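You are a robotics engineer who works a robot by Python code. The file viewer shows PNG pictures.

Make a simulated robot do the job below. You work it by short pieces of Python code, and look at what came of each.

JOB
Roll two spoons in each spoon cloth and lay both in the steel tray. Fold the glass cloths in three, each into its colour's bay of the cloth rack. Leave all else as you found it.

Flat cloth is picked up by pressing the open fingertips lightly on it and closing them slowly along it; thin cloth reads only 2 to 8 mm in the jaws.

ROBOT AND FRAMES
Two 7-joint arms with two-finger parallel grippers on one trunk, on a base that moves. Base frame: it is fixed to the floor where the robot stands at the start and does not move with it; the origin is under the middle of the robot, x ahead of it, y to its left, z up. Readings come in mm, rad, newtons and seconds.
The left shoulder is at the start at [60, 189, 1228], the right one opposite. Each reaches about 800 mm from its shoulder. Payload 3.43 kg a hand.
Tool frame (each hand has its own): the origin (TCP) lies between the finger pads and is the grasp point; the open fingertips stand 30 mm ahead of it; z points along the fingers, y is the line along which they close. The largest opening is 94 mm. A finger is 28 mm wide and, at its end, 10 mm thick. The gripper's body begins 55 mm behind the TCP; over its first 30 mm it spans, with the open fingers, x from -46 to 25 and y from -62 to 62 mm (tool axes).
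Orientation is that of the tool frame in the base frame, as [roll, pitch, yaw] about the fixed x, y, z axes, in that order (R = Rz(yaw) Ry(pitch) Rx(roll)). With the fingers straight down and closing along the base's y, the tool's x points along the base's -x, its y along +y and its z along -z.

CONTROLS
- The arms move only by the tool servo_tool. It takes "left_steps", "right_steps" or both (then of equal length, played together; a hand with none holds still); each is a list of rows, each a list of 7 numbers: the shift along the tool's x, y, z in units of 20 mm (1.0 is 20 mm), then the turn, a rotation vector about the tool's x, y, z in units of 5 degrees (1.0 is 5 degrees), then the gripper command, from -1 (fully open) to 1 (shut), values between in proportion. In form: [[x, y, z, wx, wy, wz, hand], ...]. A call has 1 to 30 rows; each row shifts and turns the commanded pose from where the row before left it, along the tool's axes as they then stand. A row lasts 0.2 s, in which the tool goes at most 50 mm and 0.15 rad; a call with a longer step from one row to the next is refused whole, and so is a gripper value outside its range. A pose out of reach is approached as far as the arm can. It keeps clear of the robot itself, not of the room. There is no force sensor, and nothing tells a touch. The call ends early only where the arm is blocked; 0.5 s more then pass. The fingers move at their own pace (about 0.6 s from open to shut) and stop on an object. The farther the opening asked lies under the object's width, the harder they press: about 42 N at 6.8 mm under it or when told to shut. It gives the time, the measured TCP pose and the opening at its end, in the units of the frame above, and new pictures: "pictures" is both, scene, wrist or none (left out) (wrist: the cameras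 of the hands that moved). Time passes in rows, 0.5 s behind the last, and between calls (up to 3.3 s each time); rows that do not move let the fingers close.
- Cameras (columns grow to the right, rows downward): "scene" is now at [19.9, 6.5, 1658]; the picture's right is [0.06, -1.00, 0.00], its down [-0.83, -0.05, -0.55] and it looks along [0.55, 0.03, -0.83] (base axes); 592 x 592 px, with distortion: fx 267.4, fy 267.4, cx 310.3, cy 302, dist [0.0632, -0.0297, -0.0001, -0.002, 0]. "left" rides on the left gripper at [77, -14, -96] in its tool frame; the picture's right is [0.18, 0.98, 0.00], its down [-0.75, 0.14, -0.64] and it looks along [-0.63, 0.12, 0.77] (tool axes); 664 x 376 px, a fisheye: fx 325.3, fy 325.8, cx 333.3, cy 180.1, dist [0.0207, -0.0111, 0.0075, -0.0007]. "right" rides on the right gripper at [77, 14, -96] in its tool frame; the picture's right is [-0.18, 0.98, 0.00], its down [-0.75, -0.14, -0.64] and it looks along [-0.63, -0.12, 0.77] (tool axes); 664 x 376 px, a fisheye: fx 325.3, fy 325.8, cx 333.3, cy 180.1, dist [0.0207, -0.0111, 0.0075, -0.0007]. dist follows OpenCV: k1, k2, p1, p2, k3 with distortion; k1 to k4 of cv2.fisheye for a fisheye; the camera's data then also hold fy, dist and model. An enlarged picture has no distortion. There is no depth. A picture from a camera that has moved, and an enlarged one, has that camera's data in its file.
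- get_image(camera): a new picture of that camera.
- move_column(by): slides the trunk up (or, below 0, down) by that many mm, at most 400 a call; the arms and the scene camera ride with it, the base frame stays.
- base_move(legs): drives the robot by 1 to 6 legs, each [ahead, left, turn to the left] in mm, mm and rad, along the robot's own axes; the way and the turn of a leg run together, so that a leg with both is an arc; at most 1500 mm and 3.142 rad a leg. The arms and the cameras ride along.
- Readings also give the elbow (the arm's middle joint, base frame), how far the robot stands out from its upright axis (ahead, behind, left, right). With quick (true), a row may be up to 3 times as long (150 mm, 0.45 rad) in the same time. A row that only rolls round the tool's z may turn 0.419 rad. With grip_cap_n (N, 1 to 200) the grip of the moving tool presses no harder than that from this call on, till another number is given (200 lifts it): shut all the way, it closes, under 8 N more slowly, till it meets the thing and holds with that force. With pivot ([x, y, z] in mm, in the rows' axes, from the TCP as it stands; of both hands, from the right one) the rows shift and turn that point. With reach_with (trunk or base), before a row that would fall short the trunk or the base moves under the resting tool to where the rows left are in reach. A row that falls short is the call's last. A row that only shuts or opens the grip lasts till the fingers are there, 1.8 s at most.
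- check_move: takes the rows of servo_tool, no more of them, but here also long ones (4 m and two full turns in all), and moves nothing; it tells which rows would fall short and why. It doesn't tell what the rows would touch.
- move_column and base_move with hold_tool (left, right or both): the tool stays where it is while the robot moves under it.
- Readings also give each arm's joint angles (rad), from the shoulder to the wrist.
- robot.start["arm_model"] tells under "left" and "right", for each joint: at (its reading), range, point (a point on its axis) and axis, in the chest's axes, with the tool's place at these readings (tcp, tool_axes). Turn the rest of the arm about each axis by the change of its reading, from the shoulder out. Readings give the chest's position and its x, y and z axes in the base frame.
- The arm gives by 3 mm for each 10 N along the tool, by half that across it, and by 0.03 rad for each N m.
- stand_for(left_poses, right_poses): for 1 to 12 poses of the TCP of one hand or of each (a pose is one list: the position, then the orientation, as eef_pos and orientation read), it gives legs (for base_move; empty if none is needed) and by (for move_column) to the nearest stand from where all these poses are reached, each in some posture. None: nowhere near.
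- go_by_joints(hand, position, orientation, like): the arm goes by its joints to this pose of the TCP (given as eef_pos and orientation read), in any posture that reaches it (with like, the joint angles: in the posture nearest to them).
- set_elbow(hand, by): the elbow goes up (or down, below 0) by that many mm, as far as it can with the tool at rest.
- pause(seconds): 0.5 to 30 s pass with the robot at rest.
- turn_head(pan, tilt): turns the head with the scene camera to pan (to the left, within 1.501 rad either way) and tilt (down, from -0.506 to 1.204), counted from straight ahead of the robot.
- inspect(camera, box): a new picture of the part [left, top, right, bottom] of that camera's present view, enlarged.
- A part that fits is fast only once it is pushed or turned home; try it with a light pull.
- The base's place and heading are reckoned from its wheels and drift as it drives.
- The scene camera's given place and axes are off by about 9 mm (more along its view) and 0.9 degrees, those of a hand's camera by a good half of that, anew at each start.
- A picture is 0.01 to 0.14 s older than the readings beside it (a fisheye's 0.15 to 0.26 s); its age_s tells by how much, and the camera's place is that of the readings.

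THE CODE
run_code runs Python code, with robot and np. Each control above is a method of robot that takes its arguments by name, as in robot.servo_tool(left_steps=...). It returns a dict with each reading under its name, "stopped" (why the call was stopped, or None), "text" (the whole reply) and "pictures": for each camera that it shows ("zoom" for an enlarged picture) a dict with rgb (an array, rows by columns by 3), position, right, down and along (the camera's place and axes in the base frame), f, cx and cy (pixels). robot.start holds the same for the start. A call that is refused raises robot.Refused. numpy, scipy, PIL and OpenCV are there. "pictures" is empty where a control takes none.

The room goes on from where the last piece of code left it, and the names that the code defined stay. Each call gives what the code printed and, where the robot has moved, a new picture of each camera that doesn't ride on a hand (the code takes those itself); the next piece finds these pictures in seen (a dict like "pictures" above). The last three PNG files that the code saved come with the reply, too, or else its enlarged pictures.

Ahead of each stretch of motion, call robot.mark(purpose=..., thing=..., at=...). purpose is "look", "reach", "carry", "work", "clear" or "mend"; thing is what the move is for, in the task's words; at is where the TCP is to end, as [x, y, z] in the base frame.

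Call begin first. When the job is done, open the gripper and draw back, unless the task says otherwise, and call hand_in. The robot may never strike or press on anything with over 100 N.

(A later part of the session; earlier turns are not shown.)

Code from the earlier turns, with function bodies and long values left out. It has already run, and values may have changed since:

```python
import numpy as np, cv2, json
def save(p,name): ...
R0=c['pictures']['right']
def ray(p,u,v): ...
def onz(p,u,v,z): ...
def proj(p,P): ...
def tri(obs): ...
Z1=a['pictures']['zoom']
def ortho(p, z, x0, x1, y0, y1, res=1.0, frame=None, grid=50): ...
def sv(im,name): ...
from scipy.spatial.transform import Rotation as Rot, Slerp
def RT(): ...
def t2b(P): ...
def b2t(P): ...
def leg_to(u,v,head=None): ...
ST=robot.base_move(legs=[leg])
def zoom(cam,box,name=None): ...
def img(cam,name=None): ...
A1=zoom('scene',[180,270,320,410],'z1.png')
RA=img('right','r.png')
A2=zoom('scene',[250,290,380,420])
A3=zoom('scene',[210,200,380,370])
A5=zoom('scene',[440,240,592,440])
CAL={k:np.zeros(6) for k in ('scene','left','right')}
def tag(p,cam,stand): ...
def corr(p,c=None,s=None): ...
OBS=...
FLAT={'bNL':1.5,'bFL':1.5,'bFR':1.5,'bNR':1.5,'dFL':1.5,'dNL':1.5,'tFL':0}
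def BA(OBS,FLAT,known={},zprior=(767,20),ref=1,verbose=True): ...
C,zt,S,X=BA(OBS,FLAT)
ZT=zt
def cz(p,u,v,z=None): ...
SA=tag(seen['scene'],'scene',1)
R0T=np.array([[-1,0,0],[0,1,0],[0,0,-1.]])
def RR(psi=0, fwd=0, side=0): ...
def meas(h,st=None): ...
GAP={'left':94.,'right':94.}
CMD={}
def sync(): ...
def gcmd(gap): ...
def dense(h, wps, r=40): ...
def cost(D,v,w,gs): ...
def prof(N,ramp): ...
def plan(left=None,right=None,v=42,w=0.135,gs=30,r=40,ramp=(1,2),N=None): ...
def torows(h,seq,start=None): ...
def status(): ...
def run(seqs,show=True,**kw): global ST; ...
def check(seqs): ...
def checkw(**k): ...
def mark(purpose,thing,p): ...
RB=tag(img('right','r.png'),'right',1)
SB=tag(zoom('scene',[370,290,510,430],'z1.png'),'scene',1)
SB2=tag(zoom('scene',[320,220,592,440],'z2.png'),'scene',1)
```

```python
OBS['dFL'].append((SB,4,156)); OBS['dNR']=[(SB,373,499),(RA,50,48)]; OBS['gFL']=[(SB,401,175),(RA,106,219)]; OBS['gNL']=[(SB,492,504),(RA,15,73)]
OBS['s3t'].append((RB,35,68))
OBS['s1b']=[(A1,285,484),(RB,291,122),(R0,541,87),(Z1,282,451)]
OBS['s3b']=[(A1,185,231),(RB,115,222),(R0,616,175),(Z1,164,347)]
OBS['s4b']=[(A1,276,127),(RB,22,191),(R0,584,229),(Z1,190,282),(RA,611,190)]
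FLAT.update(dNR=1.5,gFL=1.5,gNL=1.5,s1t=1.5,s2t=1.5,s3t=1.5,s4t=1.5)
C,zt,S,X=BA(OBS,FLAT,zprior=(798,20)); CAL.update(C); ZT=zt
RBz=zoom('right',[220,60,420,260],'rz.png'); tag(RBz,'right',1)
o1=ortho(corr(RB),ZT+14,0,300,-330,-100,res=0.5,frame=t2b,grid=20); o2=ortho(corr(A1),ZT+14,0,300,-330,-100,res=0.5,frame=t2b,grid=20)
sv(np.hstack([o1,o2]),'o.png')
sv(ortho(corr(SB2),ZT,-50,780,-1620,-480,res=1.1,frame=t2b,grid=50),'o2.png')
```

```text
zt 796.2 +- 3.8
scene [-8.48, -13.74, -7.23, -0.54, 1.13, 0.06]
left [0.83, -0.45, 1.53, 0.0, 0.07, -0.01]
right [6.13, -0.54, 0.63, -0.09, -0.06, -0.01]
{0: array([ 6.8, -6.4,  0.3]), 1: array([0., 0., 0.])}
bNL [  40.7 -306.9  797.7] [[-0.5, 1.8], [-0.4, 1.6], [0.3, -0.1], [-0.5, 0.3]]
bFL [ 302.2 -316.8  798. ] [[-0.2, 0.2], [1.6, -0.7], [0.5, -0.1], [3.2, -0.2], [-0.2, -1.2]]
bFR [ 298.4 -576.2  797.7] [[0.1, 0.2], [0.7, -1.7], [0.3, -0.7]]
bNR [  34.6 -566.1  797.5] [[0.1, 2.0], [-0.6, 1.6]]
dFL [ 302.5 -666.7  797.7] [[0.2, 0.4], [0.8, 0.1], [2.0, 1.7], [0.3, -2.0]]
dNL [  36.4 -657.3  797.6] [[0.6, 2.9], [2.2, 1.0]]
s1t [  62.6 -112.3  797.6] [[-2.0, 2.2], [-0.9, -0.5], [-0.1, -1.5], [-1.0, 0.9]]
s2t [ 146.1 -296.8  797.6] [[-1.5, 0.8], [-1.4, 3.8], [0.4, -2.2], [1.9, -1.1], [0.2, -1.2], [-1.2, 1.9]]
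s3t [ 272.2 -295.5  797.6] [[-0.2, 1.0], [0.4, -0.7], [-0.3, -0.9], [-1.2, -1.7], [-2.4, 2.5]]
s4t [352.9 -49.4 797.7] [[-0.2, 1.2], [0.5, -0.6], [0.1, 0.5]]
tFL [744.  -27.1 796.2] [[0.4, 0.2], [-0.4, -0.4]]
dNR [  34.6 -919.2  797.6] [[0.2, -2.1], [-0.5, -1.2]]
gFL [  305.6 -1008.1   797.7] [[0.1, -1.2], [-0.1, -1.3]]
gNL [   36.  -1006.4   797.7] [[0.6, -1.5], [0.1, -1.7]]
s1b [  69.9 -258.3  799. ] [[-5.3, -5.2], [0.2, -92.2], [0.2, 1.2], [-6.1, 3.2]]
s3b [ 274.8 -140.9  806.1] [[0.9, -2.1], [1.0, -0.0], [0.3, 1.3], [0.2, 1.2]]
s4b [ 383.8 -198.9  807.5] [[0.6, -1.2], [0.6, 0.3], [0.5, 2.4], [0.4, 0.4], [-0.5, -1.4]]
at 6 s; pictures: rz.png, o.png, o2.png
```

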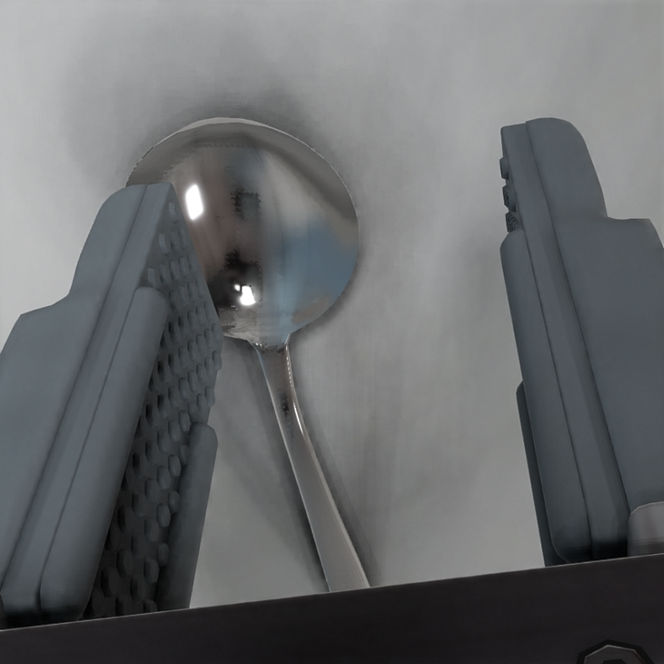

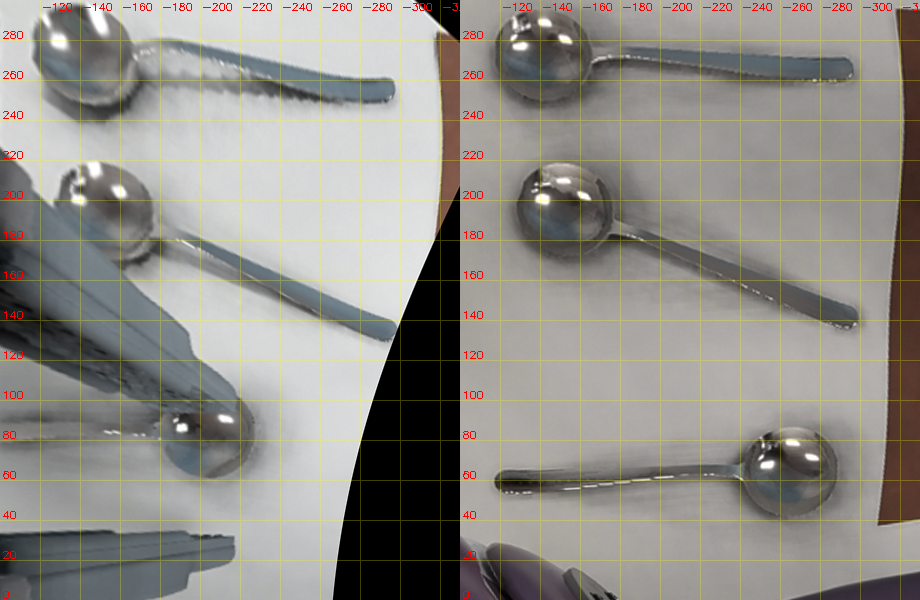

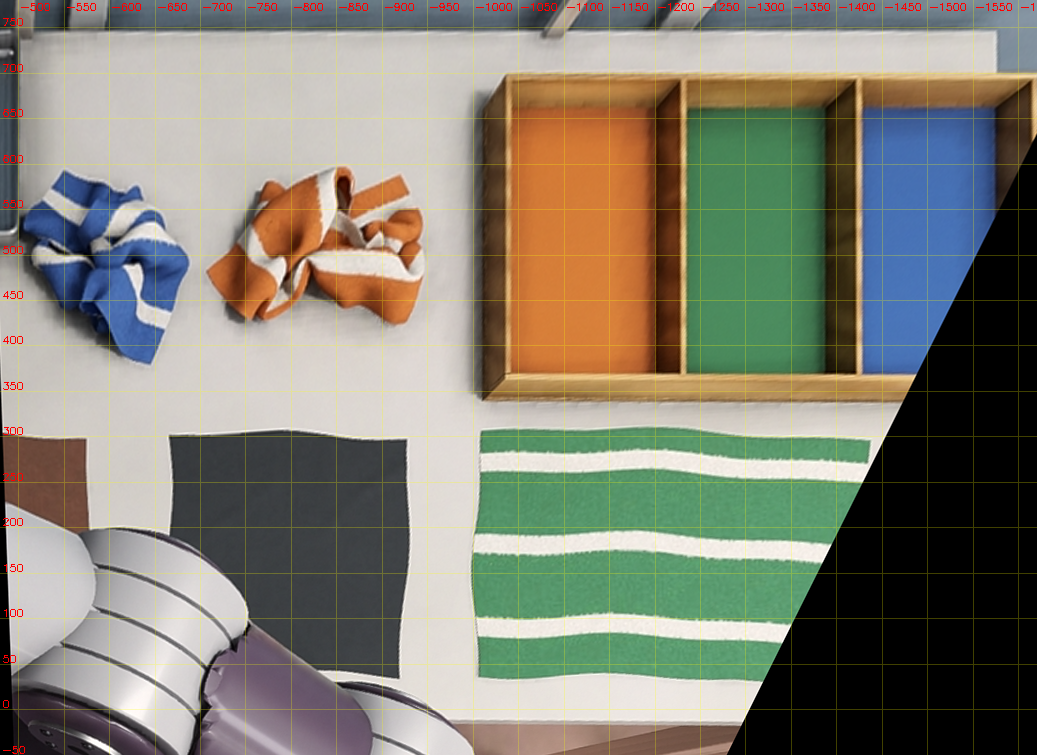

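```python
A6=tag(zoom('scene',[160,320,280,440],'z1.png'),'scene',1)
RB2=tag(img('right','r.png'),'right',1)
LB=tag(img('left','l.png'),'left',1)
print(ST['text'])
print({k:v for k,v in RB.items() if k!='rgb'})
```

```text
time_s: 6.2
left_eef_pos: [391.2, 309.6, 949.2]
left_orientation: [-3.14, -0.002, -2.793]
left_finger_gap: 94.1
left_joint angles: [0.721, 0.579, 0.504, 1.758, -0.002, 0.3, -0.717]
left_elbow: [337.0, 209.3, 1401.7]
right_eef_pos: [390.1, 125.3, 885.0]
right_orientation: [3.139, 0.0, -1.227]
right_finger_gap: 44.7
right_joint angles: [-1.136, 1.159, 0.157, 1.25, 0.003, 0.578, -0.436]
right_elbow: [375.5, -54.3, 1297.7]
right joints allow a turn about the tool's z of: [3.316, -2.443]
trunk travel left (down, up): [-800.0, 190.0]
robot x, y, heading: [226.1, -202.1, 0.348]
stands out: [382.0, 249.0, 488.0, 273.0]
chest position: [228.0, -199.6, 1227.6]
chest axes: [[0.9402, 0.3406, -0.0011], [-0.3406, 0.9402, -0.0022], [0.0003, 0.0025, 1.0]]
head pan, tilt: [0.063, 0.981]
{'position': array([403.5,  48.6, 980.8]), 'right': array([-1. , -0.2,  0. ]), 'down': array([-0.1,  0.8,  0.6]), 'along': array([-0.1,  0.6, -0.8]), 'f': 325.3, 'cx': 333.3, 'cy': 180.1, 'fy': 325.8, 'dist': array([ 0., -0.,  0., -0.]), 'model': 'fisheye', 'age_s': 0.22, 'cam': 'right', 'stand': 1}
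at 6 s; pictures: z1.png, r.png, l.png
```

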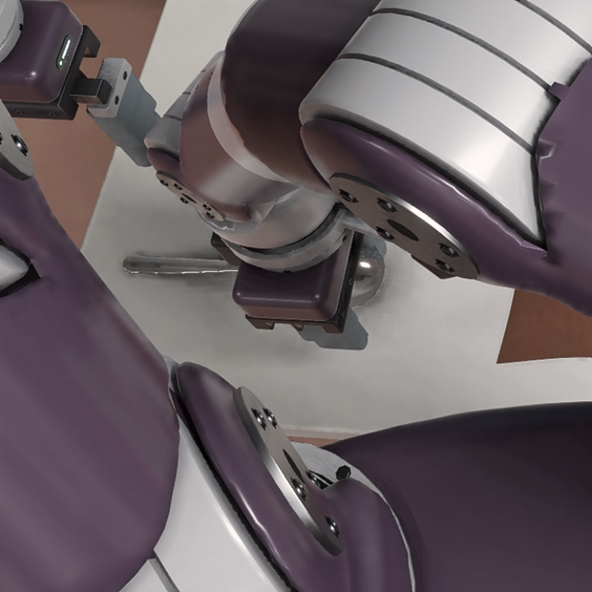

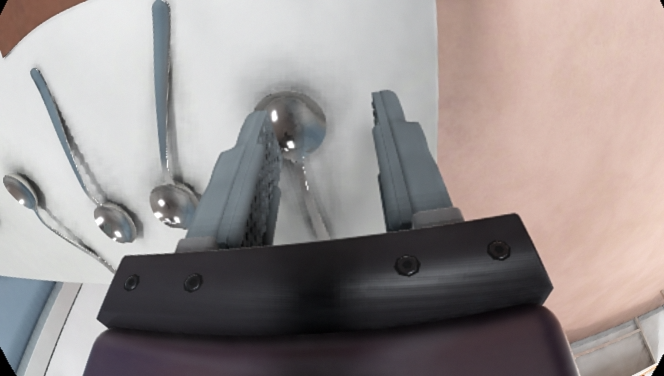

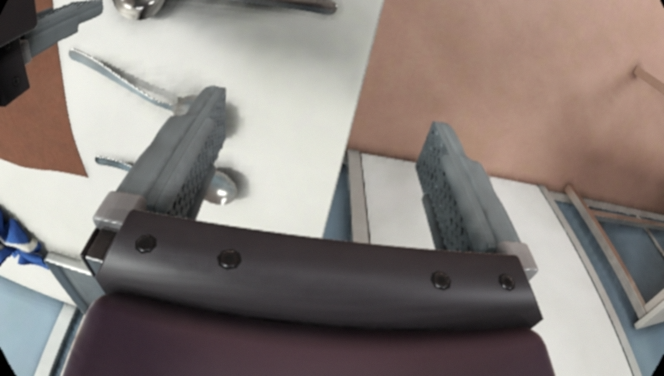

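```python
OBS['s1b']=[(A1,285,484),(R0,541,87),(Z1,282,451)]
OBS['s1t2']=[(A6,123,263),(LB,336,8)]; FLAT['s1t2']=1.5
OBS['bNL'].append((A6,497,362))
OBS['s2t'].append((LB,69,54)); OBS['bFL'].append((LB,86,177))
C,zt,S,X=BA(OBS,FLAT,zprior=(798,20)); CAL.update(C); ZT=zt
print('bowl',cz(RBz,243,230,ZT+11),'neck',cz(RBz,272,345,ZT+12),cz(RBz,300,450,ZT+20),cz(RBz,348,588,ZT+18))
print('width',cz(RBz,128,200,ZT+11),cz(RBz,358,230,ZT+11))
checkw(right=[([84,-148,880],RR(90)),([84,-148,834],RR(90))],left=[([272,-192,950],RR(-90)),([272,-192,950],RR(-90))])
```

```text
zt 796.0 +- 3.7
scene [-1.07, -6.74, -7.98, -0.19, 0.86, 0.03]
left [-0.12, -0.33, 0.25, 0.07, 0.03, -0.03]
right [2.34, -0.84, 1.39, -0.1, 0.08, 0.09]
{0: array([ 7.6, -8.7,  0.4]), 1: array([0., 0., 0.])}
bNL [  39.2 -310.9  797.6] [[-0.8, 1.5], [-0.3, 1.2], [0.4, -0.2], [-0.5, 0.2], [0.3, 0.3]]
bFL [ 301.2 -319.7  797.9] [[-0.2, 0.2], [1.7, -0.9], [0.6, -0.2], [2.7, -1.1], [-0.3, -1.7], [0.1, 0.7]]
bFR [ 298.  -579.   797.6] [[0.2, 0.5], [0.8, -2.2], [0.3, -0.6]]
bNR [  33.6 -569.7  797.4] [[0.2, 1.8], [-0.5, 1.6]]
dFL [ 302.3 -669.3  797.5] [[0.3, 0.9], [0.9, 0.5], [2.2, 2.7], [0.3, -2.4]]
dNL [  35.7 -660.5  797.5] [[0.7, 2.8], [2.2, 1.0]]
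s1t [  61.1 -116.   797.4] [[-2.6, 1.3], [-0.9, -0.7], [-0.1, -2.1], [-1.2, 0.7]]
s2t [ 145.  -299.7  797.4] [[-2.1, 0.5], [-0.9, 3.4], [-0.1, -2.7], [1.6, -1.8], [0.1, -1.9], [-0.9, 1.3], [-0.6, 0.3]]
s3t [ 272.1 -297.4  797.5] [[-1.1, 0.6], [-0.7, -2.0], [-0.0, -1.1], [-0.8, -1.7], [-2.2, 0.0]]
s4t [351.9 -51.6 797.6] [[-0.3, 0.8], [0.8, -0.6], [0.1, 0.1]]
tFL [746.1 -26.4 796. ] [[0.5, 0.2], [-0.5, -0.5]]
dNR [  34.5 -920.9  797.4] [[-0.0, -2.1], [-0.8, -1.1]]
gFL [  304.9 -1009.3   797.6] [[0.1, -0.9], [-0.1, -0.9]]
gNL [   36.  -1007.5   797.5] [[0.4, -1.6], [-0.1, -1.4]]
s1b [  60.8 -269.5  812. ] [[-0.6, 0.1], [-0.4, 2.7], [-0.1, 2.4]]
s3b [ 272.4 -144.3  808.1] [[0.9, -2.2], [1.7, -0.2], [0.9, 1.5], [0.4, 0.6]]
s4b [ 383.  -200.9  807.7] [[0.3, -1.4], [0.3, -0.2], [0.9, 2.2], [0.1, 0.2], [-0.1, -1.8]]
s1t2 [ 87.4 -54.6 797.5] [[0.1, 0.3], [0.0, 0.1]]
bowl [  86.8 -203.7  807. ] neck [  88.  -176.1  808. ] [  87.  -152.5  816. ] [  86.5 -101.9  814. ]
width [ 106.7 -214.1  807. ] [  64.6 -199.5  807. ]
right hand would fall short: row 2 (row 2: joint 6 at its end (1 is at the shoulder); short by 34.0 mm and 0.0 rad; the last pose is in reach with the trunk moved by -50.0 mm; with reach_with the robot looks for a place from which the rows are in reach)
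at 6 s; pictures: scene
```

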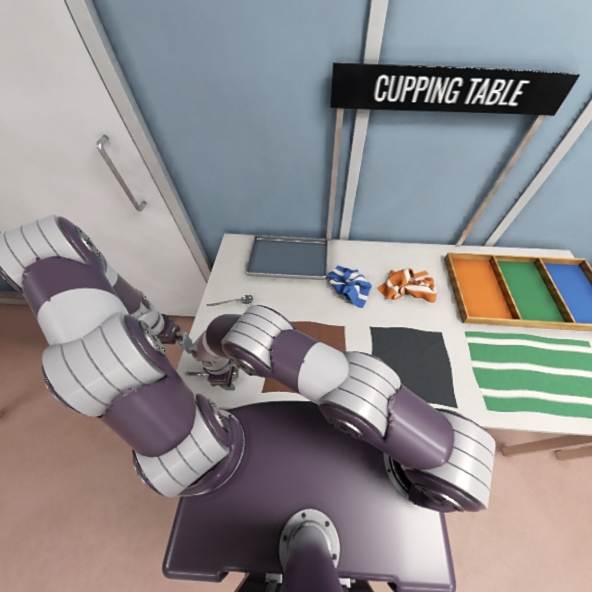

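```python
def tipto(tip,R): return np.array(tip,float)-R[:,2]*30
Rg=RR(90,0,12)
checkw(right=[(tipto([87,-165,835],Rg),Rg),(tipto([87,-153,803],Rg),Rg)])
checkw(right=[(tipto([87,-165,835],Rg),Rg),(tipto([87,-153,803],Rg),Rg),([120,-400,900],Rg),([146,-830,900],Rg),([146,-830,835],Rg)])
```

```text
every row is in reach
every row is in reach
at 6 s; pictures: scene
```

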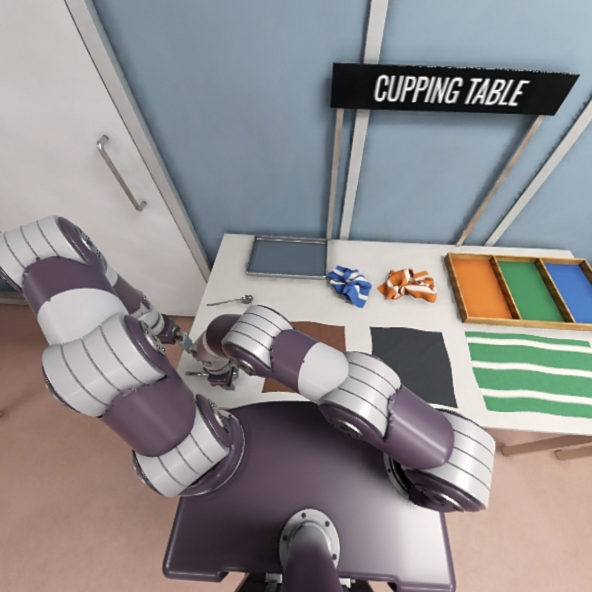

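```python
mark('reach','spoon',tipto([87,-155,805],Rg))
sync()
run(plan(right=[(tipto([87,-160,838],Rg),Rg,40),(tipto([87,-155,805],Rg),Rg,36)],r=20,v=28))
RC=tag(img('right','r.png'),'right',1); LC=tag(img('left','l.png'),'left',1)
RCz=tag(zoom('right',[220,20,440,240],'rz.png'),'right',1)
```

```text
left at [121.7 -47.7 949.3] err [0.  0.1 0.1] rot err [0. 0. 0.] gap 94.1 q [0.72, 0.58, 0.51, 1.76, -0.0, 0.3, -0.72]
right at [  88.1 -160.2  834.6] err [1.1 1.  0.3] rot err [-0.3 -0.   0.2] gap 35.5 q [-1.1, 1.42, 0.1, 0.94, 0.19, 0.5, -0.63]
t 7.6 stopped None base [-205.5 -474.5] chest z 1227.6 out [382.0, 249.0, 488.0, 274.0]
at 8 s; pictures: scene, r.png, l.png, rz.png
```

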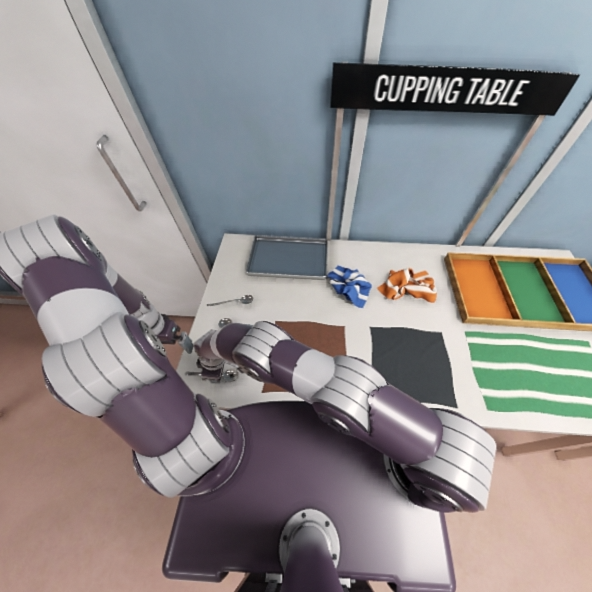

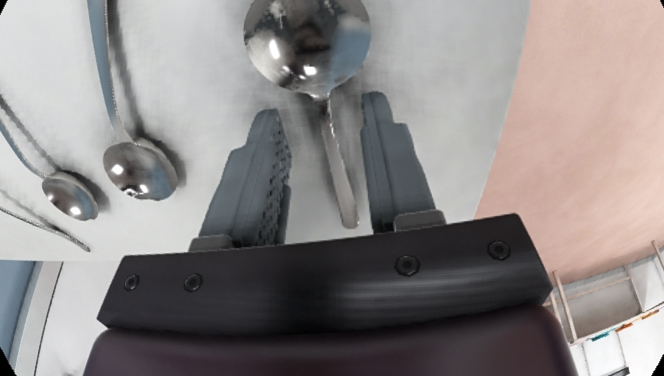

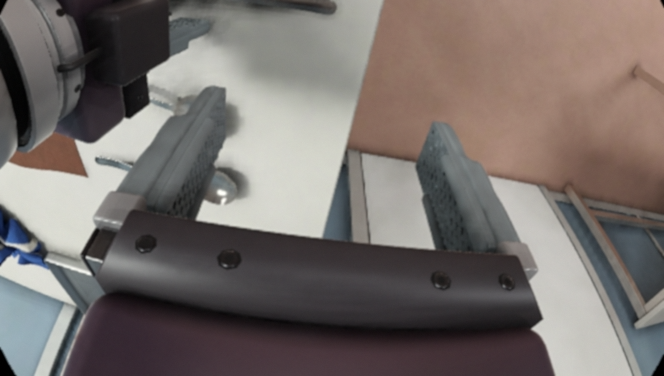

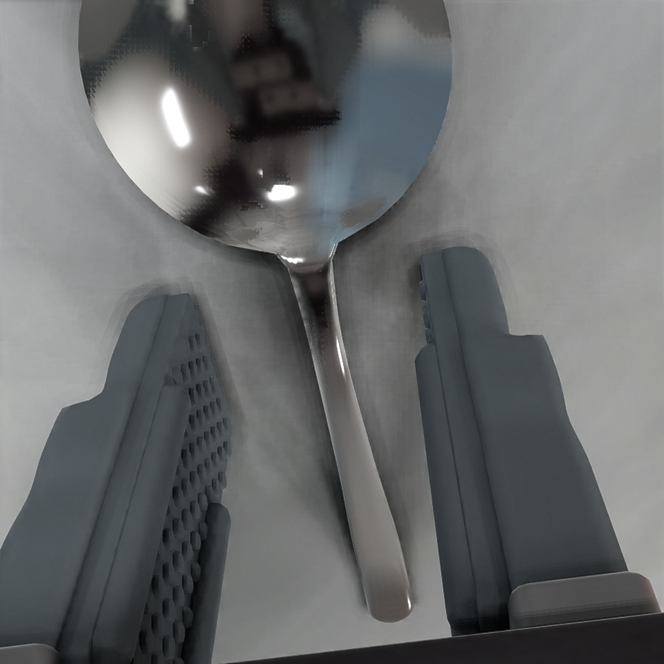

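```python
OBS['s1t2'].append((RCz,390,621)); OBS['s4t'].append((RC,90,250)); OBS['s3b'].append((RC,71,197))
OBS['s1n2']=[(RBz,272,345),(RCz,307,262)]
OBS['s2b']=[(A1,176,314),(RC,141,170),(R0,615,139),(Z1,181,389)]
C,zt,S,X=BA(OBS,FLAT,zprior=(798,20),verbose=False); print(zt,{k:np.round(v,2).tolist() for k,v in C.items()}); CAL.update(C); ZT=zt
for k in ('s1n2','s1t2','s2b','s2t','s3b','s3t','s4b','s4t','dNL','dNR','dFL','bNL','bNR','bFL','bFR'): print(k,b2t(X[k]))
print('dFR',cz(SB,309,178))
# finger tip corners in the right camera, predicted
p,R=meas('right')
for y in (-17.75,17.75):
    print(proj(corr(RCz),t2b(p+R@np.array([14,y,30]))),proj(corr(RCz),t2b(p+R@np.array([9,y,30]))),proj(corr(RCz),t2b(p+R@np.array([-14,y,30]))))
```

```text
789.9151946026669 {'scene': [-2.31, -6.63, -9.88, -0.25, 0.76, -0.13], 'left': [4.56, -1.1, 2.75, 0.1, 0.19, 0.21], 'right': [3.12, -1.17, 5.04, 0.2, 0.21, -0.11]}
s1n2 [  81.9 -188.5  823.1]
s1t2 [ 88.  -48.4 791.7]
s2b [ 193.4 -148.8  799.6]
s2t [ 145.1 -296.2  791.3]
s3b [ 273.8 -137.5  799. ]
s3t [ 273.5 -294.1  791.5]
s4b [ 384.7 -196.4  801.7]
s4t [352.3 -45.5 791.1]
dNL [  36.  -660.3  791.4]
dNR [  36.2 -923.2  791.3]
dFL [ 304.7 -668.1  791.4]
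bNL [  38.5 -307.7  791.4]
bNR [  33.8 -568.6  791.3]
bFL [ 302.5 -316.   791.8]
bFR [ 300.1 -577.2  791.4]
dFR [ 300.1 -931.   789.9]
[[181.6 314.6]] [[190.9 342.4]] [[229.  455.2]]
[[408.1 276. ]] [[412.4 305.5]] [[429.9 425. ]]
at 8 s; pictures: none, as the robot has not moved
```

```python
def toolpt(h,st,q):
    p,R=meas(h,st); return t2b(p+R@np.array(q,float))
KN={}
def addtip(name,h,st,obs,q,s=1.0):
    OBS[name]=obs; KN[name]=(toolpt(h,st,q),s)
addtip('rc1','right',ST,[(RCz,188,294)],[14,-17.75,30]); addtip('rc2','right',ST,[(RCz,421,253)],[14,17.75,30])
LCz=tag(zoom('left',[170,40,490,260],'lz.png'),'left',1)
for cal in (np.zeros(6),CAL['right']):
    print([proj(corr(RCz,cal),KN[k][0]) for k in ('rc1','rc2')])
print([proj(corr(LCz,np.zeros(6)),toolpt('left',ST,[14,y,30])) for y in (-47,47)])
C,zt,S,X=BA(OBS,FLAT,KN,zprior=(798,20))
```

```text
[array([[209.5, 311.1]]), array([[428.4, 273.2]])]
[array([[181.6, 314.6]]), array([[408.1, 276. ]])]
[array([[156.5, 225.9]]), array([[547.3, 292.6]])]
zt 791.0 +- 3.0
scene [-1.28, -9.0, -14.79, -0.2, 0.69, -0.09]
left [7.14, 1.04, 2.16, 0.0, 0.15, 0.15]
right [1.71, 1.95, 4.29, 0.27, 0.33, -0.06]
{0: array([ 3.4, -7.3,  0.4]), 1: array([0., 0., 0.])}
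bNL [  39.7 -306.7  792.5] [[-0.5, 1.3], [-0.0, 1.2], [0.5, -0.2], [-0.4, 0.2], [0.3, 0.4]]
bFL [ 305.4 -314.9  792.9] [[0.0, 0.0], [1.9, -0.9], [0.8, -0.2], [2.8, -1.2], [0.1, -1.7], [0.3, 0.6]]
bFR [ 302.7 -577.7  792.5] [[0.5, 0.4], [0.9, -2.1], [0.7, -0.6]]
bNR [  34.8 -569.   792.4] [[0.2, 2.1], [-0.6, 1.7]]
dFL [ 307.2 -669.   792.5] [[0.5, 0.8], [1.2, 0.5], [2.6, 2.5], [0.2, -2.2]]
dNL [  36.9 -660.9  792.5] [[0.5, 3.2], [1.9, 1.3]]
s1t [  61.5 -108.7  792.4] [[-2.5, 1.1], [-1.0, -0.6], [-0.2, -2.3], [-1.3, 0.5]]
s2t [ 147.  -295.   792.3] [[-1.9, 0.3], [-0.6, 3.6], [-0.0, -2.8], [1.4, -2.0], [0.1, -2.1], [-0.8, 1.7], [-0.7, 0.1]]
s3t [ 276.1 -292.6  792.6] [[-0.6, 0.2], [-0.1, -2.3], [-0.1, -1.1], [-0.8, -1.5], [-0.7, 0.3]]
s4t [355.6 -42.7 792.3] [[0.0, 1.0], [1.0, -0.1], [0.1, 0.2], [-0.3, 2.1]]
tFL [755.7 -15.6 791. ] [[0.5, 0.2], [-0.6, -0.5]]
dNR [  37.5 -925.   792.4] [[0.1, -3.0], [-0.7, -1.6]]
gFL [  311.1 -1013.    792.5] [[-0.4, -1.0], [-0.7, -0.6]]
gNL [   39.1 -1012.6   792.5] [[0.4, -2.2], [-0.3, -2.0]]
s1b [  61.8 -264.4  806.2] [[-0.6, 0.1], [-0.3, 2.3], [-0.1, 2.4]]
s3b [ 276.4 -135.5  800.5] [[0.3, -1.6], [4.2, -0.6], [0.8, 0.6], [-0.2, 1.3], [-1.0, 0.1]]
s4b [ 388.2 -194.3  802.6] [[0.7, -1.5], [1.0, -0.0], [1.0, 2.8], [0.5, 0.0], [-0.1, -1.5]]
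s1t2 [ 89.4 -45.7 793.2] [[-0.9, -2.4], [0.4, 0.6], [0.4, -1.1]]
s1n2 [  83.8 -185.5  823.2] [[0.1, -4.0], [-0.1, 0.8]]
s2b [ 195.6 -147.   801.3] [[-0.3, 1.3], [-0.8, -0.1], [0.1, 0.6], [-1.0, 3.0]]
rc1 [ 106.  -168.2  802.2] [[0.1, 0.1]]
rc2 [  69.4 -168.4  802.1] [[-0.2, 0.2]]
at 8 s; pictures: lz.png
```

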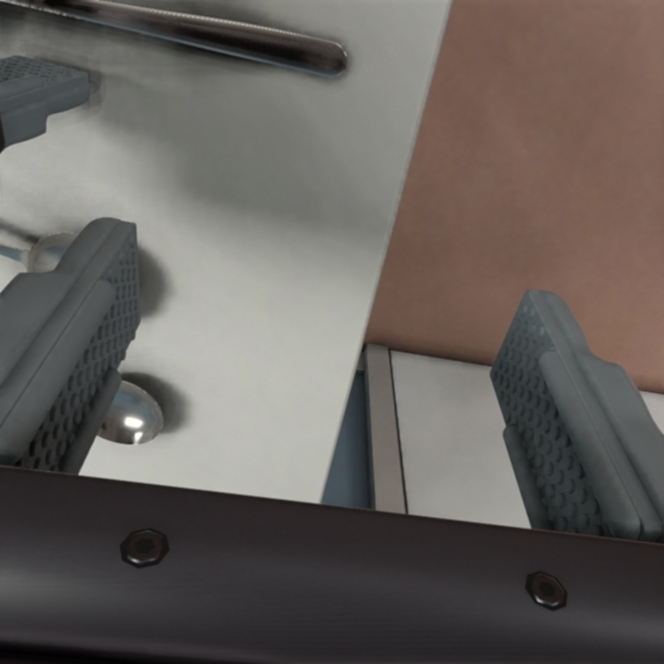

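```python
del OBS['s1n2']
addtip('lc1','left',ST,[(LCz,137,222)],[14,-47,30]); addtip('lc2','left',ST,[(LCz,529,290)],[14,47,30])
addtip('rc3','right',ST,[(LCz,87,72),(RCz,232,440)],[-14,-17.75,30],1.5)
C,zt,S,X=BA(OBS,FLAT,KN,zprior=(798,20),verbose=False); print(zt,{k:np.round(v,2).tolist() for k,v in C.items()}); CAL.update(C); ZT=zt
for k in ('s1t2','s2b','s2t','s3b','s3t','s4b','s4t','dNL','dNR','dFL','bNL','bNR','bFL','bFR'): print(k,b2t(X[k]))
g0=tipto([87,-155,800.5],Rg)
run({'right':[(g0,Rg,26),(g0,Rg,14),(g0,Rg,0),(g0,Rg,0)]})
```

```text
794.6916400133827 {'scene': [-1.94, -8.95, -14.43, -0.18, 0.77, -0.16], 'left': [4.29, 0.64, 0.05, -0.03, 0.14, 0.05], 'right': [1.91, 1.78, 1.43, 0.01, 0.28, -0.11]}
s1t2 [ 89.  -49.  796.7]
s2b [ 194.6 -149.2  804.2]
s2t [ 145.8 -296.6  796. ]
s3b [ 274.9 -137.8  803.9]
s3t [ 274.4 -294.   796.3]
s4b [ 385.5 -196.4  807.1]
s4t [353.5 -45.7 796. ]
dNL [  36.9 -661.1  796.2]
dNR [  37.1 -924.1  796.1]
dFL [ 306.1 -669.1  796.2]
bNL [  39.1 -308.3  796.2]
bNR [  34.4 -569.5  796.1]
bFL [ 303.4 -316.3  796.6]
bFR [ 301.4 -578.   796.2]
left at [121.3 -47.8 949.3] err [-0.3 -0.1  0.1] rot err [0. 0. 0.] gap 94.1 q [0.72, 0.58, 0.5, 1.76, -0.0, 0.3, -0.72]
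right at [  87.2 -160.8  832.7] err [0.2 0.5 2.9] rot err [-0.2  0.1  0. ] gap 4.9 q [-1.1, 1.43, 0.09, 0.93, 0.2, 0.5, -0.63]
t 8.6 stopped None base [-205.5 -474.5] chest z 1227.6 out [382.0, 249.0, 488.0, 275.0]
at 9 s; pictures: scene
```

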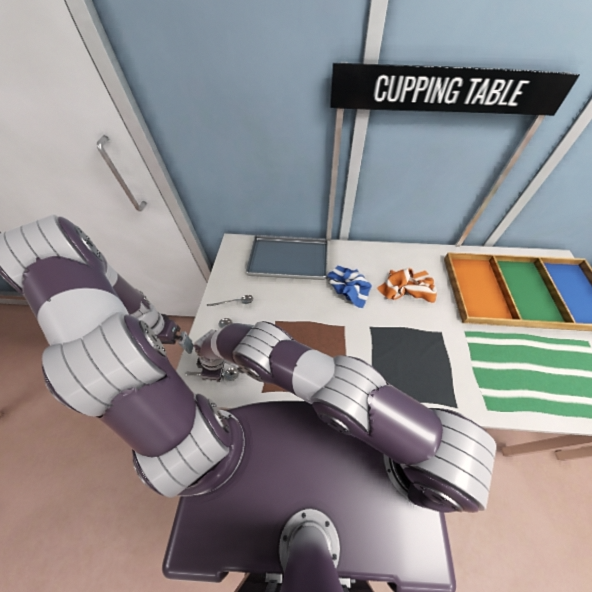

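```python
C,zt,S,X=BA(OBS,FLAT,KN,zprior=(800,0.3),verbose=False); print(zt,{k:np.round(v,2).tolist() for k,v in C.items()}); CAL.update(C); ZT=800.
for k in ('s1t2','s2b','s2t','s3b','s3t','s4b','s4t','dNL','dNR','dFL','bNL','bNR','bFL','bFR'): print(k,b2t(X[k]))
RD=tag(img('right','r.png'),'right',1)
o1=ortho(corr(SB2),ZT,0,330,-960,-640,res=0.6,frame=t2b,grid=20); o2=ortho(corr(A2),ZT,0,330,-610,-290,res=0.6,frame=t2b,grid=20)
sv(np.hstack([o2,o1]),'o.png')
print('bowl',cz(RD,307,33,ZT+11),'tip',cz(RD,351,227,ZT+1))
```

```text
799.8129515418905 {'scene': [-2.75, -10.34, -15.36, -0.18, 0.79, -0.25], 'left': [4.94, 0.92, -1.28, -0.09, -0.21, -0.19], 'right': [2.6, 3.27, -2.15, -0.14, 0.28, -0.19]}
s1t2 [ 88.  -50.8 801.1]
s2b [ 194.1 -150.2  807.8]
s2t [ 144.9 -296.9  800.9]
s3b [ 273.9 -138.9  808.2]
s3t [ 272.8 -294.3  801.3]
s4b [ 383.2 -197.3  812.4]
s4t [351.4 -47.5 801.1]
dNL [  37.  -660.5  801.3]
dNR [  37.4 -922.6  801.2]
dFL [ 305.2 -668.2  801.3]
bNL [  38.6 -309.   801.3]
bNR [  34.3 -569.2  801.2]
bFL [ 301.8 -316.6  801.6]
bFR [ 300.3 -577.4  801.3]
bowl [  84.8 -205.   811. ] tip [ 88.7 -54.9 801. ]
at 9 s; pictures: r.png, o.png
```

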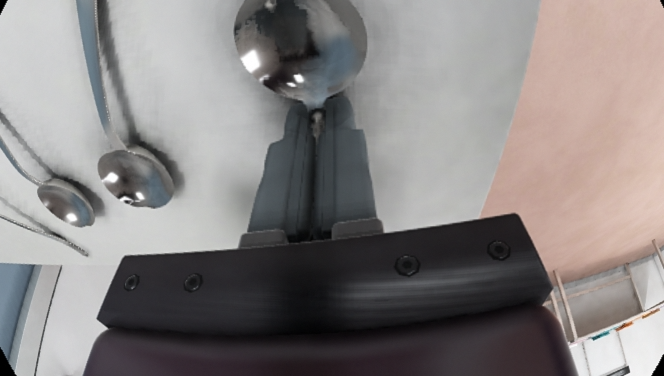

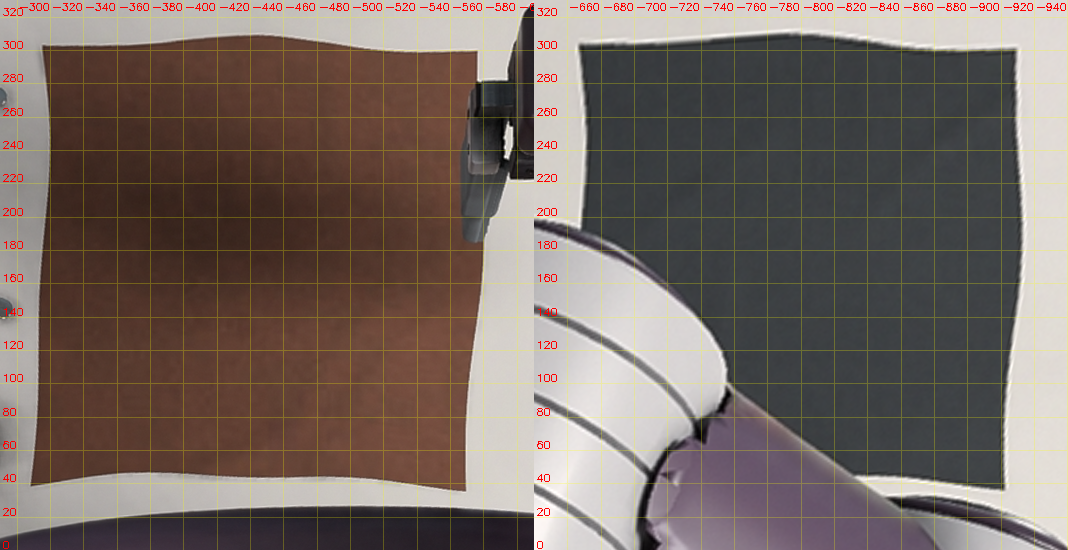

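```python
def Rz(a): return Rot.from_euler('z',a,degrees=True).as_matrix()
Rp=Rz(6.9)@Rg
pA=tipto([139,-830.4,807],Rp)
mark('carry','spoon',pA)
s=plan(right=[(g0+[0,-15,65],Rg,0),(pA+[0,30,65],Rp,0),(pA+[0,0,22],Rp,0)],r=45)
run(s)
RE=tag(img('right','r.png'),'right',1)
A7=tag(zoom('scene',[180,270,320,410],'z1.png'),'scene',1)
sv(ortho(corr(RE),ZT,0,330,-960,-640,res=0.6,frame=t2b,grid=20),'o.png')
```

```text
left at [122.9 -48.4 950.3] err [ 1.3 -0.7  1.1] rot err [0. 0. 0.] gap 94.1 q [0.72, 0.59, 0.51, 1.75, 0.0, 0.3, -0.73]
right at [ 141.8 -836.6  861.1] err [ 2.1 -0.   2.8] rot err [-0.  -0.1  0. ] gap 5.0 q [0.65, 0.56, 1.16, 1.09, 0.32, 0.5, -2.63]
t 12.8 stopped None base [-205.5 -474.5] chest z 1229.7 out [400.0, 249.0, 487.0, 488.0]
at 13 s; pictures: scene, r.png, z1.png, o.png
```

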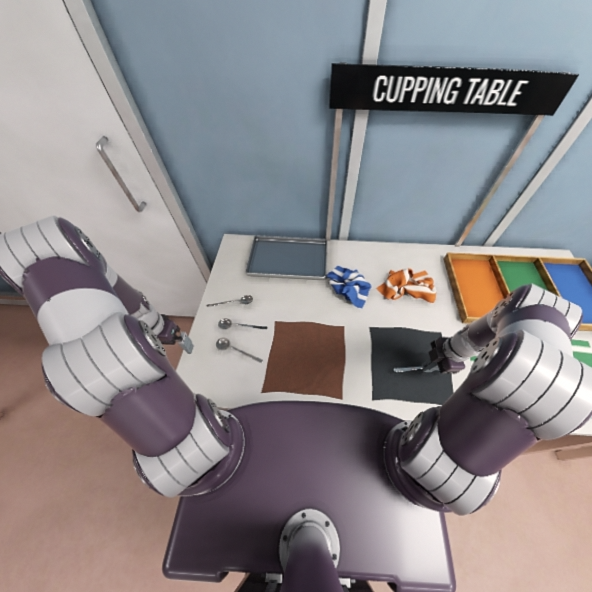

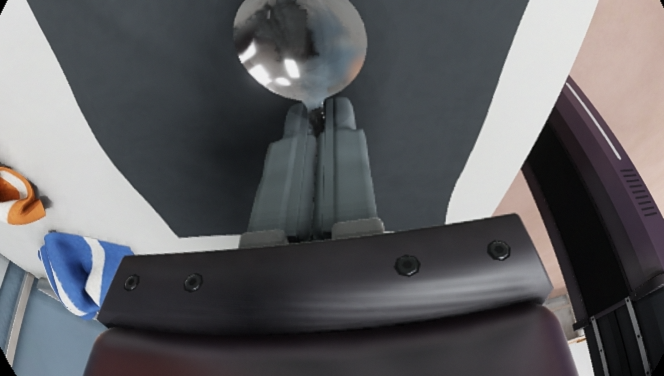

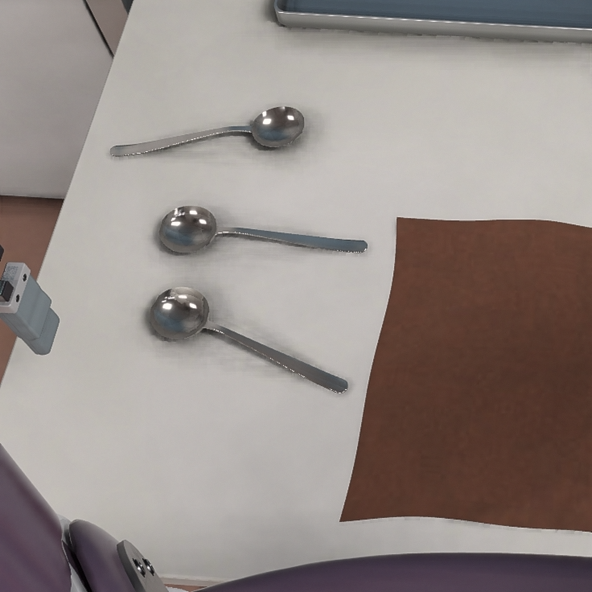

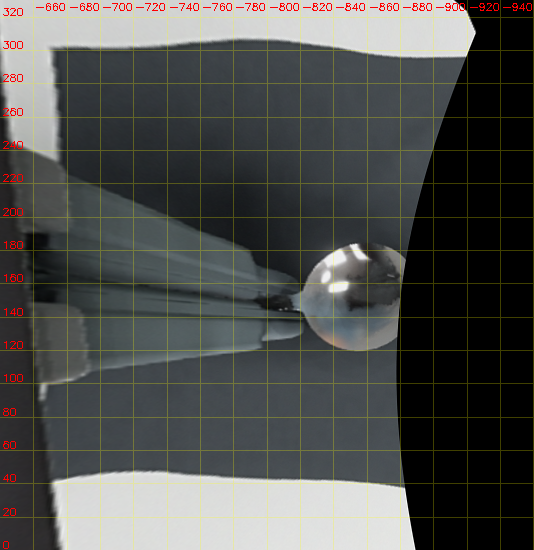

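```python
def go(sy=True,show=True,kw={},**k):
    if sy: sync()
    return run(plan(**k),show=show,**kw)
def hold(h,gaps): return [(CMD[h][0],CMD[h][1],g) for g in gaps]
sync()
s=plan(right=[(pA,Rp,0)],v=14,ramp=(0,1))
s['right']+=[(pA,Rp,0),(pA,Rp,14),(pA,Rp,18)]
run(s)
b2=np.array([194.1,-150.2]);t2=np.array([144.9,-296.9]);d2=(t2-b2)/np.linalg.norm(t2-b2)
a2=np.degrees(np.arctan2(d2[0],-d2[1])); print(a2)
gp2=b2+52*d2; Rg2=Rz(a2)@RR(90,0,8)
mark('reach','spoon',tipto([*gp2,804],Rg2))
go(right=[(pA+[0,0,70],Rp,30),(tipto([*gp2,880],Rg2)+[0,-40,0],Rg2,36),(tipto([*gp2,845],Rg2),Rg2,36)],r=45)
RF=tag(img('right','r.png'),'right',1)
A8=tag(zoom('scene',[350,300,470,420],'z1.png'),'scene',1)
sv(ortho(corr(RF),ZT+11,100,330,-330,-100,res=0.4,frame=t2b,grid=20),'o.png')
```

```text
left at [122.9 -48.2 950.1] err [ 0.1  0.2 -0.2] rot err [0. 0. 0.] gap 94.1 q [0.72, 0.59, 0.51, 1.75, 0.0, 0.3, -0.72]
right at [ 138.2 -836.8  835.7] err [-1.6 -0.2 -0.6] rot err [-0.1 -0.1  0.1] gap 18.1 q [0.65, 0.65, 1.16, 1.03, 0.34, 0.47, -2.66]
t 14.5 stopped None base [-205.5 -474.5] chest z 1229.7 out [397.0, 249.0, 487.0, 489.0]
-18.540336403972574
left at [122.3 -46.6 949.3] err [-0.6  1.6 -0.8] rot err [0. 0. 0.] gap 94.1 q [0.72, 0.57, 0.54, 1.74, -0.0, 0.3, -0.72]
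right at [ 176.  -199.9  874.8] err [-0.3  3.6  0.1] rot err [-0.2 -0.  -0.3] gap 35.5 q [-0.95, 1.35, 0.12, 0.88, 0.06, 0.65, -0.34]
t 18.8 stopped None base [-205.5 -474.5] chest z 1231.2 out [433.0, 249.0, 488.0, 278.0]
at 19 s; pictures: scene, r.png, z1.png, o.png
```

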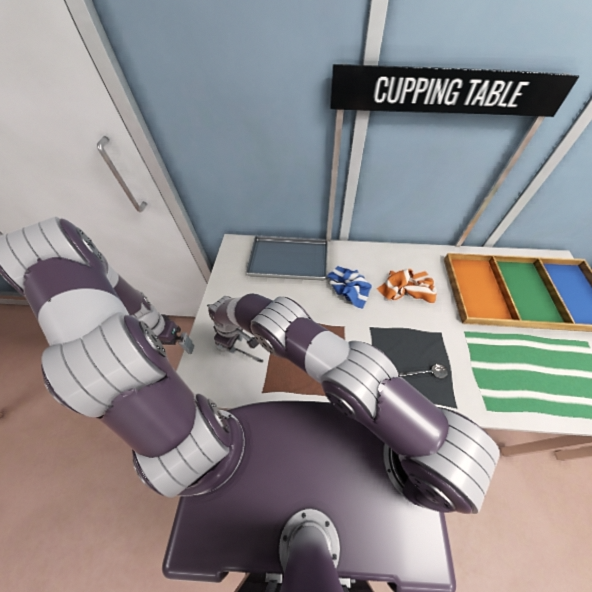

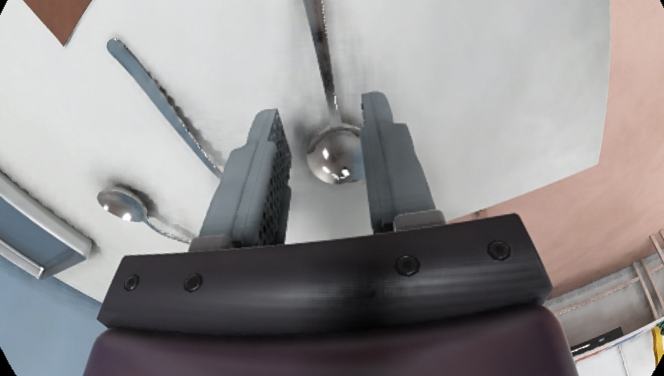

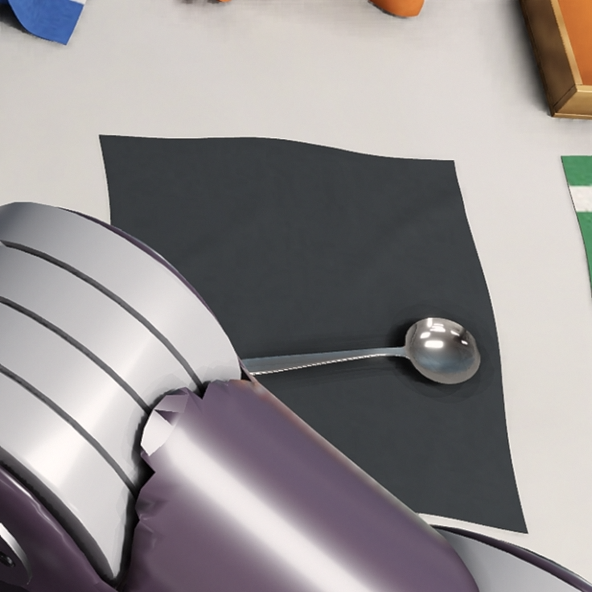

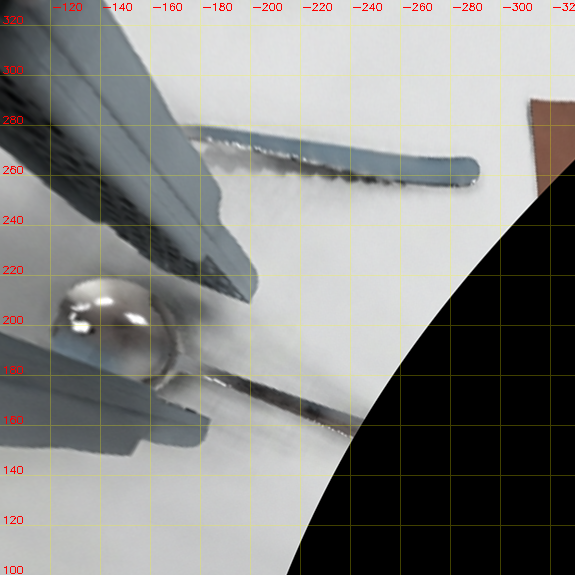

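```python
print('A bowl',cz(A8,443,350,ZT+12),'neck',cz(A8,406,351,ZT+13),'handle',cz(A8,245,366,ZT+8),'corner',cz(A8,527,533),cz(A8,454,160),cz(A8,99,134))
g2=tipto([176.3,-197.5,804],Rg2)
sync()
s=plan(right=[(g2,Rg2,30)],v=24,ramp=(1,1)); s['right']+=[(g2,Rg2,14),(g2,Rg2,0),(g2,Rg2,0)]
run(s)
if ST['right_finger_gap']>2:
    RpB=Rz(6.9)@RR(90,0,8)
    pB=tipto([155+52*np.sin(np.radians(6.9)),-718-52*np.cos(np.radians(6.9)),807.5],RpB)
    mark('carry','spoon',pB)
    go(right=[(g2+[0,-10,65],Rg2,0),(pB+[0,30,70],RpB,0),(pB+[0,0,30],RpB,0)],r=45)
    RG=tag(img('right','r.png'),'right',1)
    A9=tag(zoom('scene',[350,300,470,420],'z1.png'),'scene',1)
```

```text
A bowl [ 148.3 -886.9  812. ] neck [ 145.5 -861.3  813. ] handle [ 129.5 -753.2  808. ] corner [  35.8 -922.2  800. ] [ 300.7 -930.2  800. ] [ 303.6 -667.4  800. ]
left at [122.3 -46.6 949.2] err [-0.1  0.  -0.1] rot err [0. 0. 0.] gap 94.1 q [0.72, 0.57, 0.54, 1.74, -0.0, 0.3, -0.72]
right at [ 176.6 -203.5  833.1] err [ 1.6 -2.  -0.6] rot err [-0.1 -0.2  0.4] gap 5.5 q [-0.94, 1.48, 0.11, 0.78, 0.06, 0.63, -0.35]
t 20.8 stopped None base [-205.5 -474.5] chest z 1231.2 out [432.0, 249.0, 488.0, 278.0]
left at [122.9 -48.2 949.2] err [ 0.6 -1.6  0. ] rot err [0. 0. 0.] gap 94.1 q [0.72, 0.57, 0.55, 1.72, 0.0, 0.3, -0.73]
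right at [ 161.7 -774.5  865.5] err [-0.  -0.7 -1.7] rot err [ 0.4  0.  -0.2] gap 5.5 q [0.44, 0.53, 1.1, 1.25, 0.37, 0.35, -2.48]
t 24.6 stopped None base [-205.5 -474.5] chest z 1231.5 out [421.0, 249.0, 487.0, 422.0]
at 25 s; pictures: scene, r.png, z1.png
```

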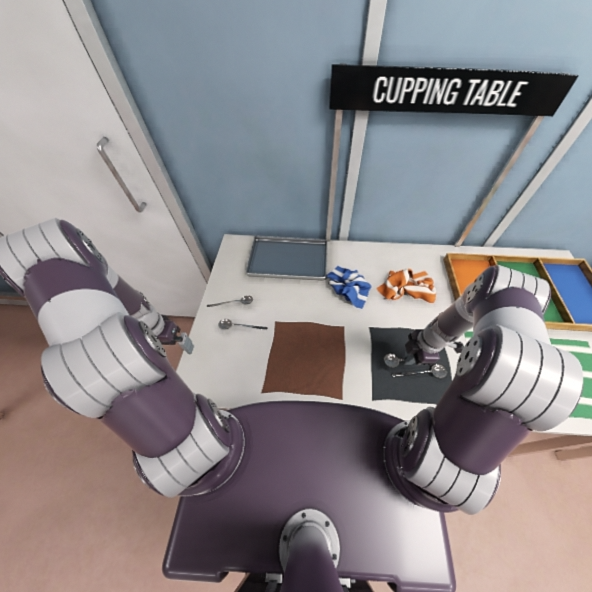

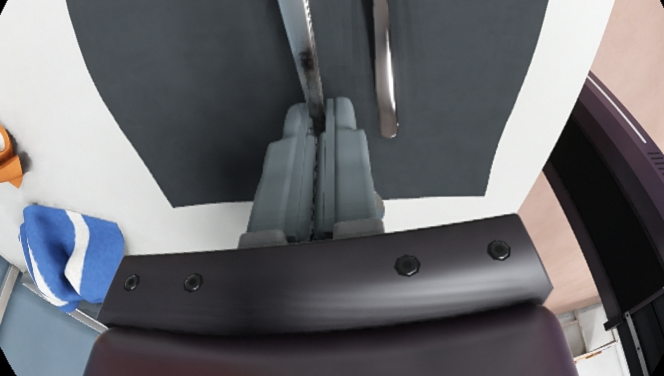

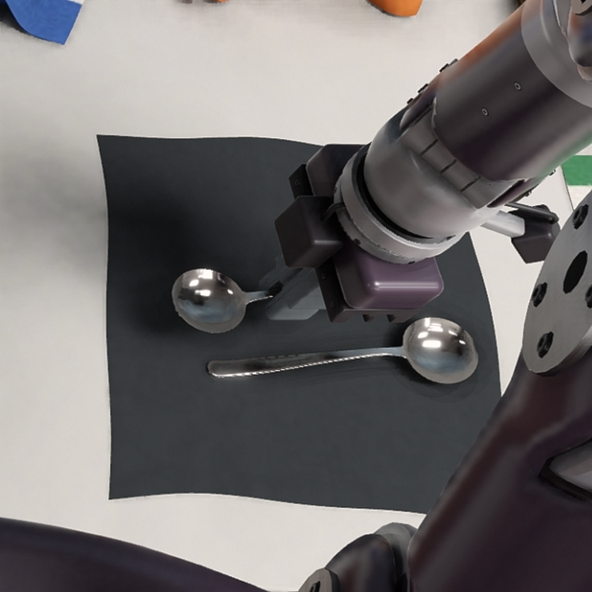

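```python
print('A tip',cz(A9,208,369,ZT+3),cz(RG,389,136,ZT+3),'A bowl',cz(A9,441,350,ZT+13),'B bowl',cz(A9,209,300,ZT+12+32), 'B handle',cz(RG,293,0,ZT+14+32),cz(RG,314,100,ZT+19+32))
print('corners',cz(A9,109,498),cz(RG,486,196),cz(A9,96,134),cz(RG,173,207))
```

```text
A tip [ 127.4 -731.2  803. ] [ 123.4 -733.6  803. ] A bowl [ 147.6 -886.5  813. ] B bowl [ 159.7 -724.4  844. ] B handle [ 166.4 -833.9  846. ] [ 162.8 -795.8  851. ]
corners [  39.4 -660.   800. ] [  34.6 -661.2  800. ] [ 303.4 -666.7  800. ] [ 296.6 -670.8  800. ]
at 25 s; pictures: none, as the robot has not moved
```

```python
sync()
s=plan(right=[(pB,RpB,0)],v=16,ramp=(0,1)); s['right']+=[(pB,RpB,0),(pB,RpB,12),(pB,RpB,14)]
run(s,show=False)
Rl=RR(-90)
mark('reach','spoon',[273.5,-191,834])
go(right=[(pB+[0,0,45],RpB,16),(pB+[-20,0,110],RR(90),40)],left=[([265,-175,925],RR(-85),45),([273.5,-191,875],Rl,36)],r=45)
LD=tag(img('left','l.png'),'left',1)
A10=tag(zoom('scene',[350,300,470,420],'z1.png'),'scene',1)
sv(ortho(corr(LD),ZT+11,180,420,-330,-100,res=0.4,frame=t2b,grid=20),'o.png')
```

```text
left at [ 271.6 -191.4  877.2] err [-1.9 -0.4  2.2] rot err [ 0.1 -0.   0. ] gap 36.5 q [0.22, 0.92, 0.47, 1.35, -0.0, 0.39, -1.79]
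right at [ 139.7 -773.4  948.5] err [-2.   0.3  1.3] rot err [-0.  -0.5 -0.4] gap 40.6 q [0.38, 0.2, 1.04, 1.62, 0.01, 0.26, -1.96]
t 30.3 stopped None base [-205.5 -474.5] chest z 1231.5 out [525.0, 249.0, 385.0, 405.0]
at 30 s; pictures: scene, l.png, z1.png, o.png
```

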